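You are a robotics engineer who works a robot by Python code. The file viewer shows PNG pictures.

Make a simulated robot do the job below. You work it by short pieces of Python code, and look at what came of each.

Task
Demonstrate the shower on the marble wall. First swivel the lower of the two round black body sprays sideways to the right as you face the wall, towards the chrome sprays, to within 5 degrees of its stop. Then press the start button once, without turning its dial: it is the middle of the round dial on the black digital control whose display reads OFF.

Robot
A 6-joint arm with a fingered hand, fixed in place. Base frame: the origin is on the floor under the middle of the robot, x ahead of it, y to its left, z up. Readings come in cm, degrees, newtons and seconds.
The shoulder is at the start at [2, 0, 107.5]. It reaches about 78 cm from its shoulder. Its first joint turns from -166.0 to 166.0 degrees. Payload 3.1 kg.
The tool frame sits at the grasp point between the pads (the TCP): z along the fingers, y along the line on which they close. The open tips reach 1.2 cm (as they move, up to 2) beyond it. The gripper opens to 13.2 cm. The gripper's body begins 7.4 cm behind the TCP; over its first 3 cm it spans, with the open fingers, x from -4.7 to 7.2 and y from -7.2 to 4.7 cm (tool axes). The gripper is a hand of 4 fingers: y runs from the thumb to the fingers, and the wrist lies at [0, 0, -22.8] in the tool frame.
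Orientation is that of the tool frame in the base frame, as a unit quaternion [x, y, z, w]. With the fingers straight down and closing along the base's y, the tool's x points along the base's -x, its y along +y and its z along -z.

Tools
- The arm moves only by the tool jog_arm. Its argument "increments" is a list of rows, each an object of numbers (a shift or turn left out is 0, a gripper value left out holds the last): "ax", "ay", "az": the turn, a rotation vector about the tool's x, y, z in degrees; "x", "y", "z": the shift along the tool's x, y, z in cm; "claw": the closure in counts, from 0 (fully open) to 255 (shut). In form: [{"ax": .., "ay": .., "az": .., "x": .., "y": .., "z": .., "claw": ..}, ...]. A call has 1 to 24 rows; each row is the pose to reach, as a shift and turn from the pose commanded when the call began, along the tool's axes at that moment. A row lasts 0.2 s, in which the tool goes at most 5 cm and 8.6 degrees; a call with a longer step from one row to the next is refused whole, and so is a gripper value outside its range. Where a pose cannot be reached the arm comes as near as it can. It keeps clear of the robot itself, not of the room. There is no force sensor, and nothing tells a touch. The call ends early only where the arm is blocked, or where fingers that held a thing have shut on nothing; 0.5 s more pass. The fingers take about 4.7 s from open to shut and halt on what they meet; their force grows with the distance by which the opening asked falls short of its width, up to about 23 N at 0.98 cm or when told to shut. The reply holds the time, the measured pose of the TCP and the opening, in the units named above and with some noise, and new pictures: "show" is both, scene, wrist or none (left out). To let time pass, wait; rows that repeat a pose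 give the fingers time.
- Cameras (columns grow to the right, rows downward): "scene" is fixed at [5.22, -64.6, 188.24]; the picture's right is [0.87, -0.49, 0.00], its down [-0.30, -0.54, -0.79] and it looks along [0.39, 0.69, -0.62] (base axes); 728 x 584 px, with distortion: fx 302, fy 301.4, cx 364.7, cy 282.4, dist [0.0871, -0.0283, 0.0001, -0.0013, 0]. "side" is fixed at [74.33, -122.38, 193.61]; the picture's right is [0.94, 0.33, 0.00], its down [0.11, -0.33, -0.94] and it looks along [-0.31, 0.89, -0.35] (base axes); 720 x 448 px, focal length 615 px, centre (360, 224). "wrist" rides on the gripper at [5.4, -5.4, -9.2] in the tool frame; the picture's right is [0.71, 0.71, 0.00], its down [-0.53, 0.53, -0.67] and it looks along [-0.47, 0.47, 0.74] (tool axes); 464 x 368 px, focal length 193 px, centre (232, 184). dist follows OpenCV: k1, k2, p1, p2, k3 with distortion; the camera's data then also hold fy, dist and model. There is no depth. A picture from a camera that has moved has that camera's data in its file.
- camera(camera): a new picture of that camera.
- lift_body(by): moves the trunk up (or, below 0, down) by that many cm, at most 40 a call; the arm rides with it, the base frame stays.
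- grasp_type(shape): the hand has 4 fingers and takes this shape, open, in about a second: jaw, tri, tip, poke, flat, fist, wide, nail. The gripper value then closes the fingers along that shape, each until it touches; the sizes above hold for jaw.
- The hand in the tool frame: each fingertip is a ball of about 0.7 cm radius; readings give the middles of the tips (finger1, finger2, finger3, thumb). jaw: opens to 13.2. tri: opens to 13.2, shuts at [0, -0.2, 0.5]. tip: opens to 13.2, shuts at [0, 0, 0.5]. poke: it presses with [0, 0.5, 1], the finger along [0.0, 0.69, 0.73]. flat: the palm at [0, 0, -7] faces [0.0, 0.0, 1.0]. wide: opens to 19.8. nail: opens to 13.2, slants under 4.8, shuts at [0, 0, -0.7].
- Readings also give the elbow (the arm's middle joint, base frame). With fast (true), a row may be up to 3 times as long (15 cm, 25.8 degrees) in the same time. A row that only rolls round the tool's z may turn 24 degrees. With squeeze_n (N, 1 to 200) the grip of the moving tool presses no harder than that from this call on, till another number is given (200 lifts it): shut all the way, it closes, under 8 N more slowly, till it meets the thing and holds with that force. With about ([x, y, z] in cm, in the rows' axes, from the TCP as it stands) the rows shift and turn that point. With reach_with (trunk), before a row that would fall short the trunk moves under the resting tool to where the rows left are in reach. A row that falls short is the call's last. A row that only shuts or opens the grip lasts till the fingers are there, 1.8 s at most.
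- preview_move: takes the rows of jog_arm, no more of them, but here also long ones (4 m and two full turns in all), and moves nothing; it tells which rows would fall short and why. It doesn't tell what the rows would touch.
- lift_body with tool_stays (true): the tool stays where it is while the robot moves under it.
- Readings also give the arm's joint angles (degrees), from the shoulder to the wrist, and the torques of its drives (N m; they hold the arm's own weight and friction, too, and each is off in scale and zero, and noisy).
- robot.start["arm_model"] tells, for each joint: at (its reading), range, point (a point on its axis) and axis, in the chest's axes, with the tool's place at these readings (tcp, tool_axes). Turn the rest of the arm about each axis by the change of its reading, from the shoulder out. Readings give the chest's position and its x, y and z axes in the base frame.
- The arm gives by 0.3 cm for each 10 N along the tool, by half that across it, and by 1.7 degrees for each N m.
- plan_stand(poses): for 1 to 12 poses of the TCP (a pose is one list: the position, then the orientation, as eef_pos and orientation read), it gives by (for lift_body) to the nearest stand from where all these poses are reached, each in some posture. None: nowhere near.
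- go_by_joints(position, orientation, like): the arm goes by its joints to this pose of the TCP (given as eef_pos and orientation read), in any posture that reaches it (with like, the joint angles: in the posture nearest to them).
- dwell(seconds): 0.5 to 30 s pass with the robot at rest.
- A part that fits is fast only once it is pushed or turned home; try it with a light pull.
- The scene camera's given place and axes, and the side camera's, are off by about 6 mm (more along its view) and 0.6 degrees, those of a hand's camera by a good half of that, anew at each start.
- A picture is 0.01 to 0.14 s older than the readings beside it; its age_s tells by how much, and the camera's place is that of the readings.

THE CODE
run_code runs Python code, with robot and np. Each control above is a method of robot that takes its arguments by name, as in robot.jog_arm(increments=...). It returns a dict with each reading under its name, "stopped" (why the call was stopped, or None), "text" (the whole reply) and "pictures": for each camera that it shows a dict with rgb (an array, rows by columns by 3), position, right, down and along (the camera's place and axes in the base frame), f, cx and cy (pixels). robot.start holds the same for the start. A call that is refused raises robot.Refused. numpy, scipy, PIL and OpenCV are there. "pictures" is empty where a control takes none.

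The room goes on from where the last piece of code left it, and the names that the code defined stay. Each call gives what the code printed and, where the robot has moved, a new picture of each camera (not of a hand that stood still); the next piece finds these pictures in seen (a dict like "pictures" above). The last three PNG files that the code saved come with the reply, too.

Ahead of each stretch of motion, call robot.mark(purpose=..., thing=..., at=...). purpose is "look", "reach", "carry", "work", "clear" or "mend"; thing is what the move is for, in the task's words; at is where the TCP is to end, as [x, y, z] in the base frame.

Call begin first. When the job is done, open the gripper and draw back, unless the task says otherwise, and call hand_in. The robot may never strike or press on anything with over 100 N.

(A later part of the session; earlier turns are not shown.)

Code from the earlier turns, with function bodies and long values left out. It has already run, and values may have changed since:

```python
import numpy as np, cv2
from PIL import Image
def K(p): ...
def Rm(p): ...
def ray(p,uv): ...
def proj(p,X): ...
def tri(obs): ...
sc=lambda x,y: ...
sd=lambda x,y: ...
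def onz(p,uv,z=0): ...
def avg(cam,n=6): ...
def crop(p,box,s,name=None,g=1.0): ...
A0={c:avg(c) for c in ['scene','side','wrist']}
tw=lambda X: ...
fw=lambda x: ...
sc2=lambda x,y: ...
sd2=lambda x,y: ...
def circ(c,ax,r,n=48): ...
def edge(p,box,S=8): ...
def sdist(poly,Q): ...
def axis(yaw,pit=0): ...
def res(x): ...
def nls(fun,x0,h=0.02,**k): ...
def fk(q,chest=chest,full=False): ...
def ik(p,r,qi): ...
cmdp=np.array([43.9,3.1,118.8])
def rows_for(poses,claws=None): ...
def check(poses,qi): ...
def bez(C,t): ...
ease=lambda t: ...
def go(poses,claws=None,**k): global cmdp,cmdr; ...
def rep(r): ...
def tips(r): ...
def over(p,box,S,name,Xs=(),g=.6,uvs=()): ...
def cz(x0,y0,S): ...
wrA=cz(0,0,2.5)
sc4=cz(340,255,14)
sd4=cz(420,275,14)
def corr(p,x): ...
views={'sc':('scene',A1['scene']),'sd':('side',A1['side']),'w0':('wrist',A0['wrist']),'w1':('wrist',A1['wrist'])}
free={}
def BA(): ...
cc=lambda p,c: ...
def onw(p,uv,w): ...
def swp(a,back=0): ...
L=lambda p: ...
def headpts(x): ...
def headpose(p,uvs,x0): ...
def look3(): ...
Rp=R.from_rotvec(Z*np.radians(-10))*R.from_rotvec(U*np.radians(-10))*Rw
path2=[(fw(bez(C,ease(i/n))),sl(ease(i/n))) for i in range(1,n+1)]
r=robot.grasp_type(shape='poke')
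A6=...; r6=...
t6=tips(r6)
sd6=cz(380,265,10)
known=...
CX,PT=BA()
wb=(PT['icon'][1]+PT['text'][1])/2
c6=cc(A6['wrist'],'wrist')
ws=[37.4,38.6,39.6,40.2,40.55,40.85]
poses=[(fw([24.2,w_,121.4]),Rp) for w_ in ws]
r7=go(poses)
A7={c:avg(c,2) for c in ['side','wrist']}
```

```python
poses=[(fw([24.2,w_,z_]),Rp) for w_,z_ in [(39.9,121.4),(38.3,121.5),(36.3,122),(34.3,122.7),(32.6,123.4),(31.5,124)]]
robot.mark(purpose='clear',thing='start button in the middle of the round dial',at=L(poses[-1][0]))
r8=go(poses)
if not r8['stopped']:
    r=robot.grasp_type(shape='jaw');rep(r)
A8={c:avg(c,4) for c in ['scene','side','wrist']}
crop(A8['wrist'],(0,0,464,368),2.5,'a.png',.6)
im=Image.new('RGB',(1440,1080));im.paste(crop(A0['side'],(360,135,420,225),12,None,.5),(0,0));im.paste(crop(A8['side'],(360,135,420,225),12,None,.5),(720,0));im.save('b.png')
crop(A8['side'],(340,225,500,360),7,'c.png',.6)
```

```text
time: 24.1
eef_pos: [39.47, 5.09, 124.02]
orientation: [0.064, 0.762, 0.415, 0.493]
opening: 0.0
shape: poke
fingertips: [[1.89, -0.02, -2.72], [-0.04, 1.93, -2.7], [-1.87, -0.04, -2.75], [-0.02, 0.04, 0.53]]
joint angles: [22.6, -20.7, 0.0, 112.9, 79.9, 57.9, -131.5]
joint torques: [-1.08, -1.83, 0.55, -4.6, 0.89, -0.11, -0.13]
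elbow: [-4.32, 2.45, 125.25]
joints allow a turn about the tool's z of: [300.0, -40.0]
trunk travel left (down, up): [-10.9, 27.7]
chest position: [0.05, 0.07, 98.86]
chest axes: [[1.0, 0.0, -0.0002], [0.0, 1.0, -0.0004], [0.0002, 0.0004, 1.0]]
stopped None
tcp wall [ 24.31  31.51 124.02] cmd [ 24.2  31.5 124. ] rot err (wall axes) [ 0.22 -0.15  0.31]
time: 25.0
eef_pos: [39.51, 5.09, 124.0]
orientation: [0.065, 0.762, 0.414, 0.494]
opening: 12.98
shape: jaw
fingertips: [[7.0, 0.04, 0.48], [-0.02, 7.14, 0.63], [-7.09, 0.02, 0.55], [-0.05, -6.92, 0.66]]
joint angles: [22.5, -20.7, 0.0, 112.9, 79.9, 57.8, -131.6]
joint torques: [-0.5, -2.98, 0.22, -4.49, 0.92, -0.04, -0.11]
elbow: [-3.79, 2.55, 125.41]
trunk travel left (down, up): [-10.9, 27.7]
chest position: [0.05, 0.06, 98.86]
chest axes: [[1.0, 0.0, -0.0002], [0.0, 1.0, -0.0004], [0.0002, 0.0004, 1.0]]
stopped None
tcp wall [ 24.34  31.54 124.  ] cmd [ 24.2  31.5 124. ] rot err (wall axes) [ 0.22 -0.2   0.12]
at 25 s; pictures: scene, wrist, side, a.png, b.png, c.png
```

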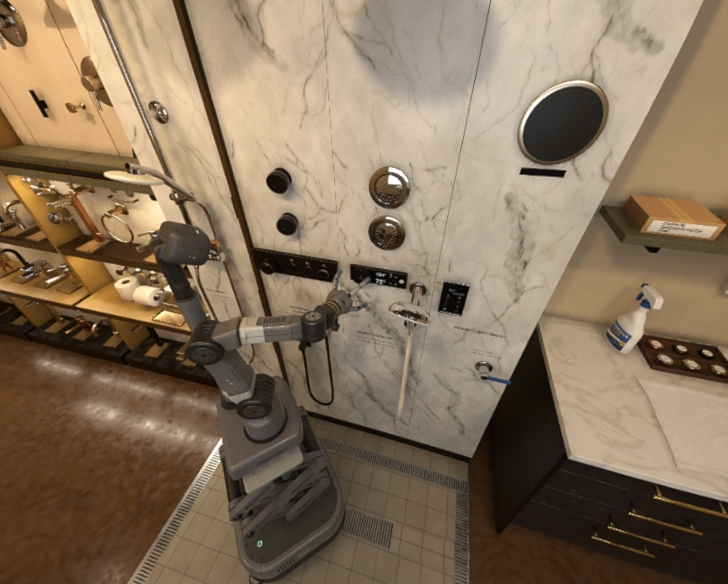

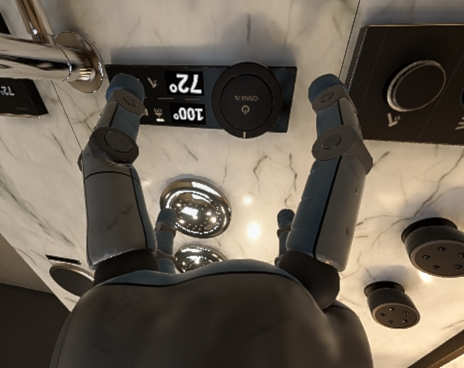

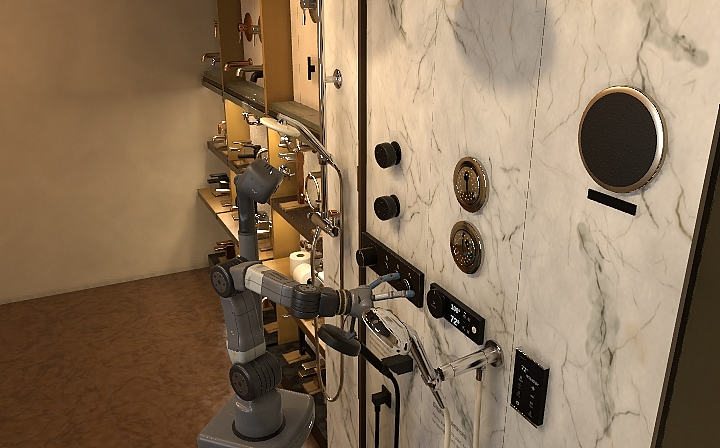

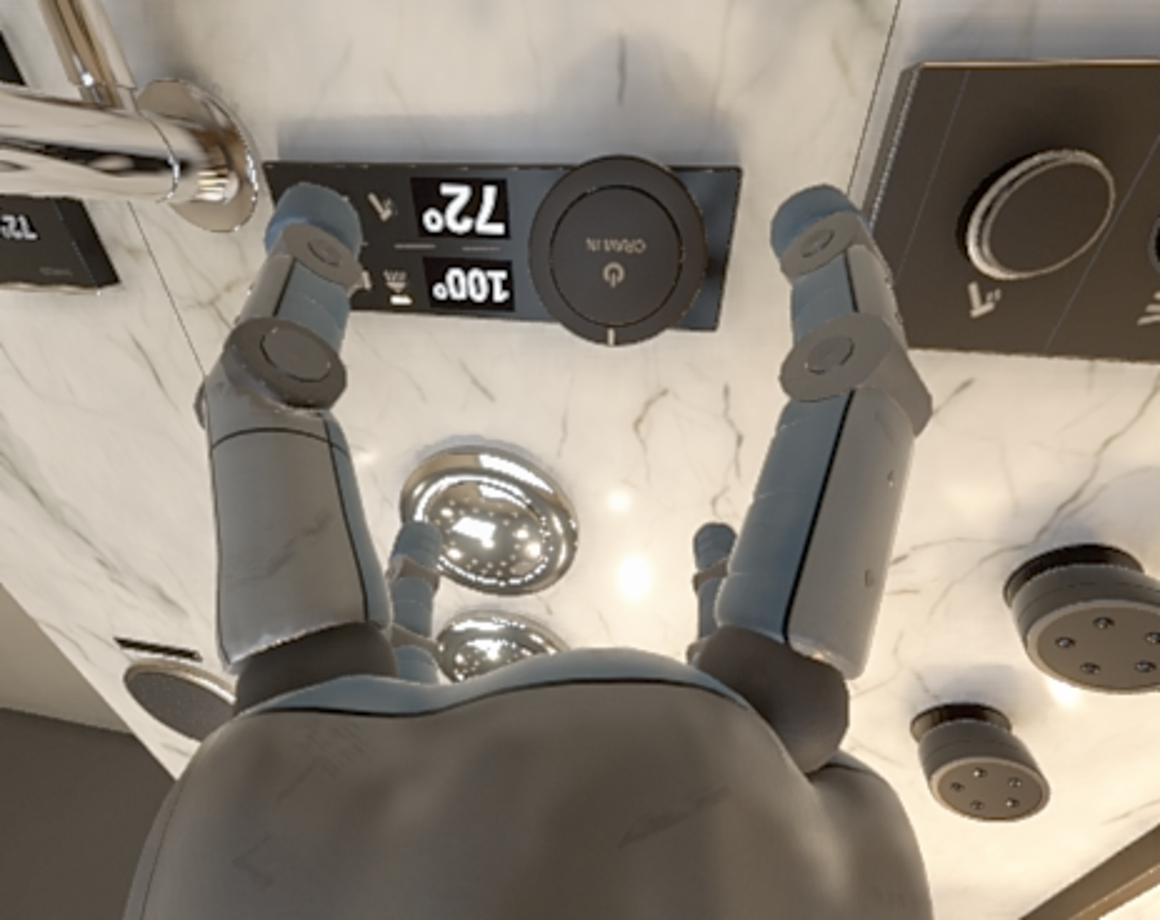

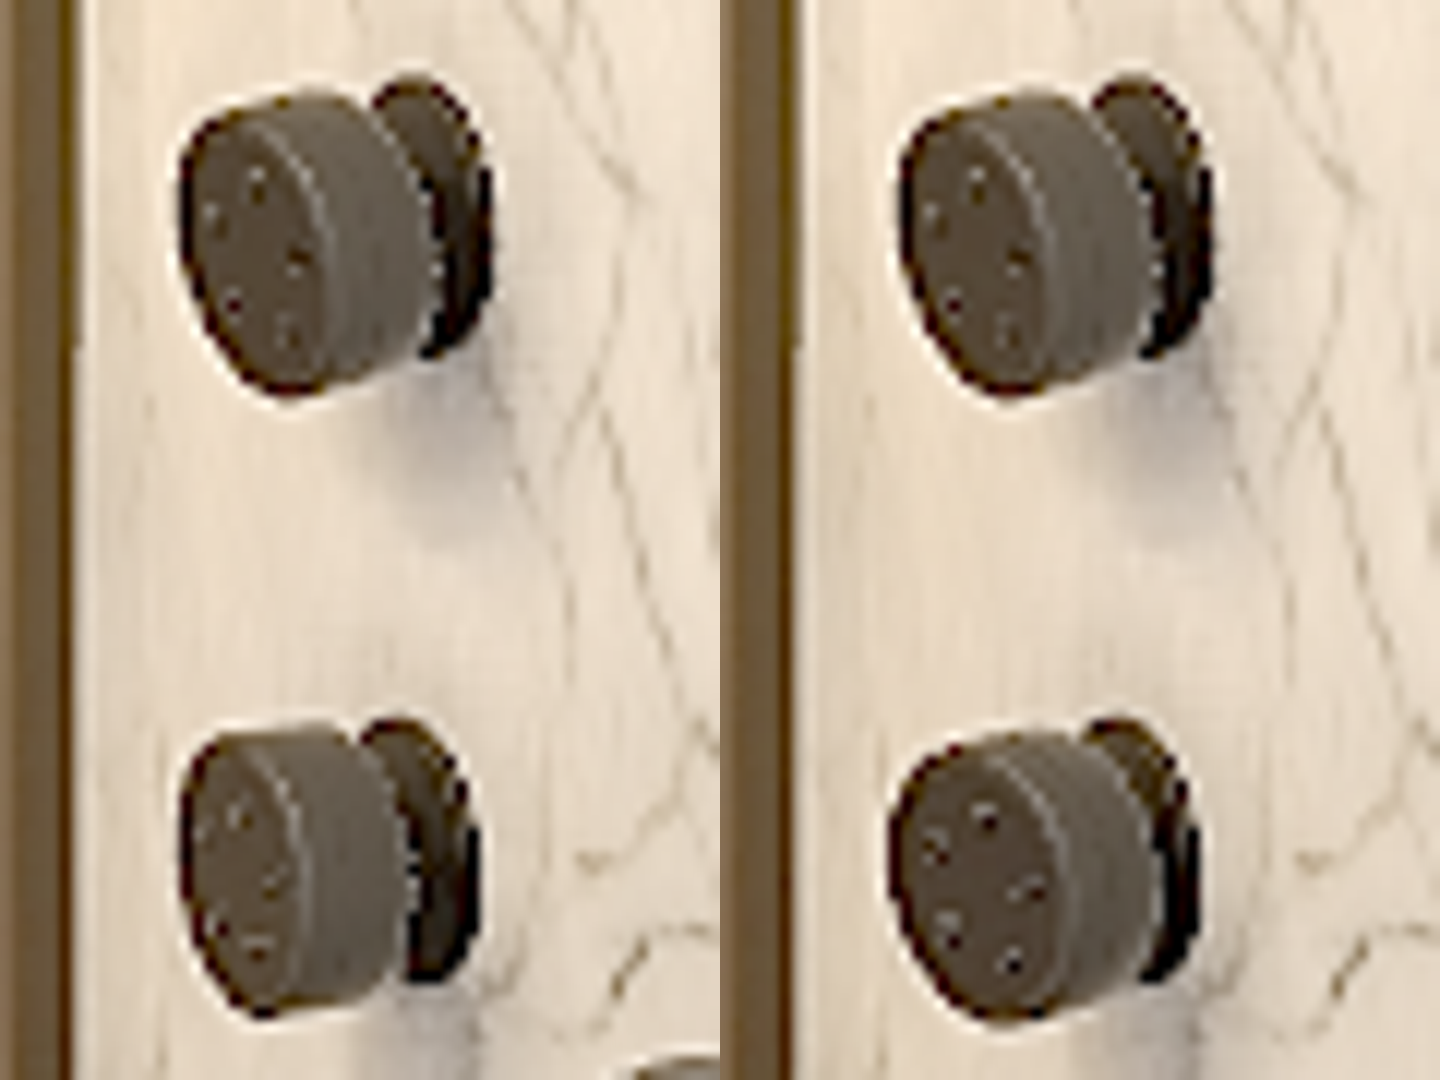

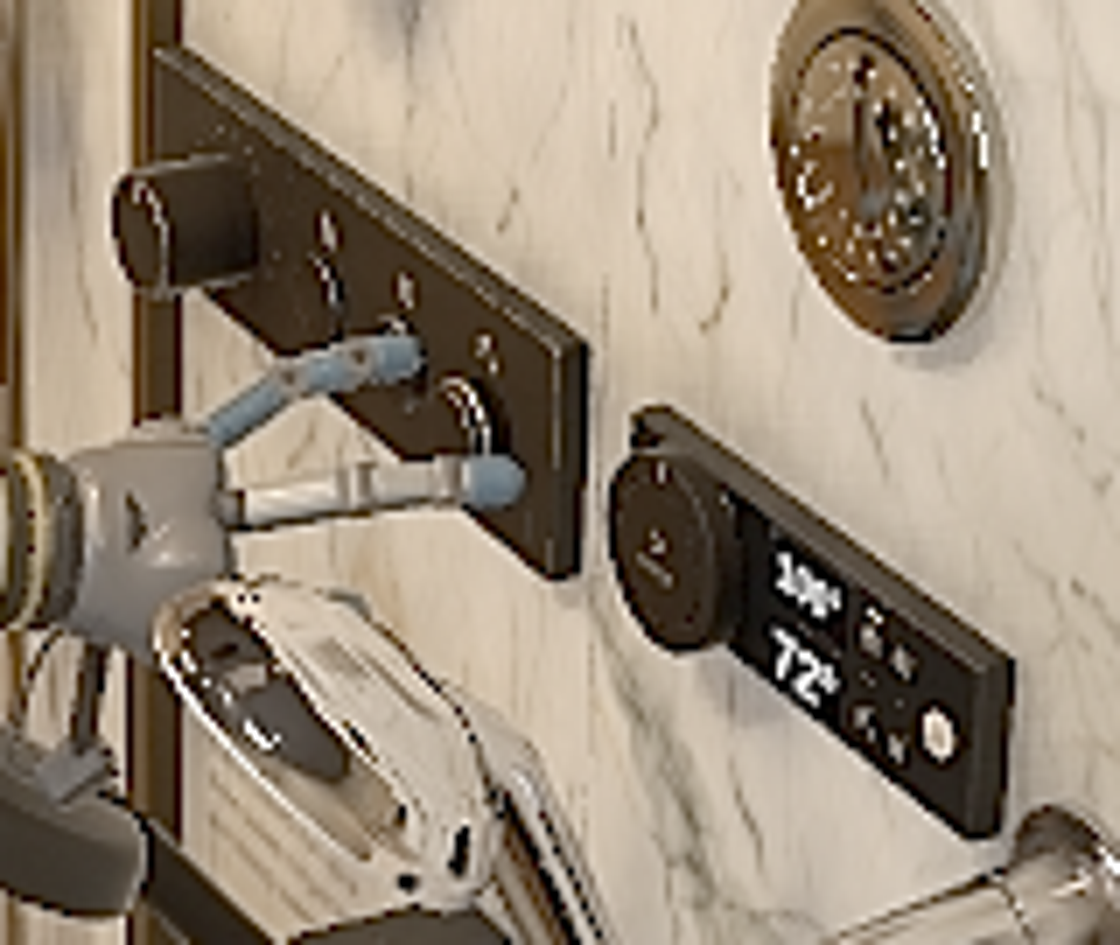

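Request:
hand_in()

```text
Handed in.
```

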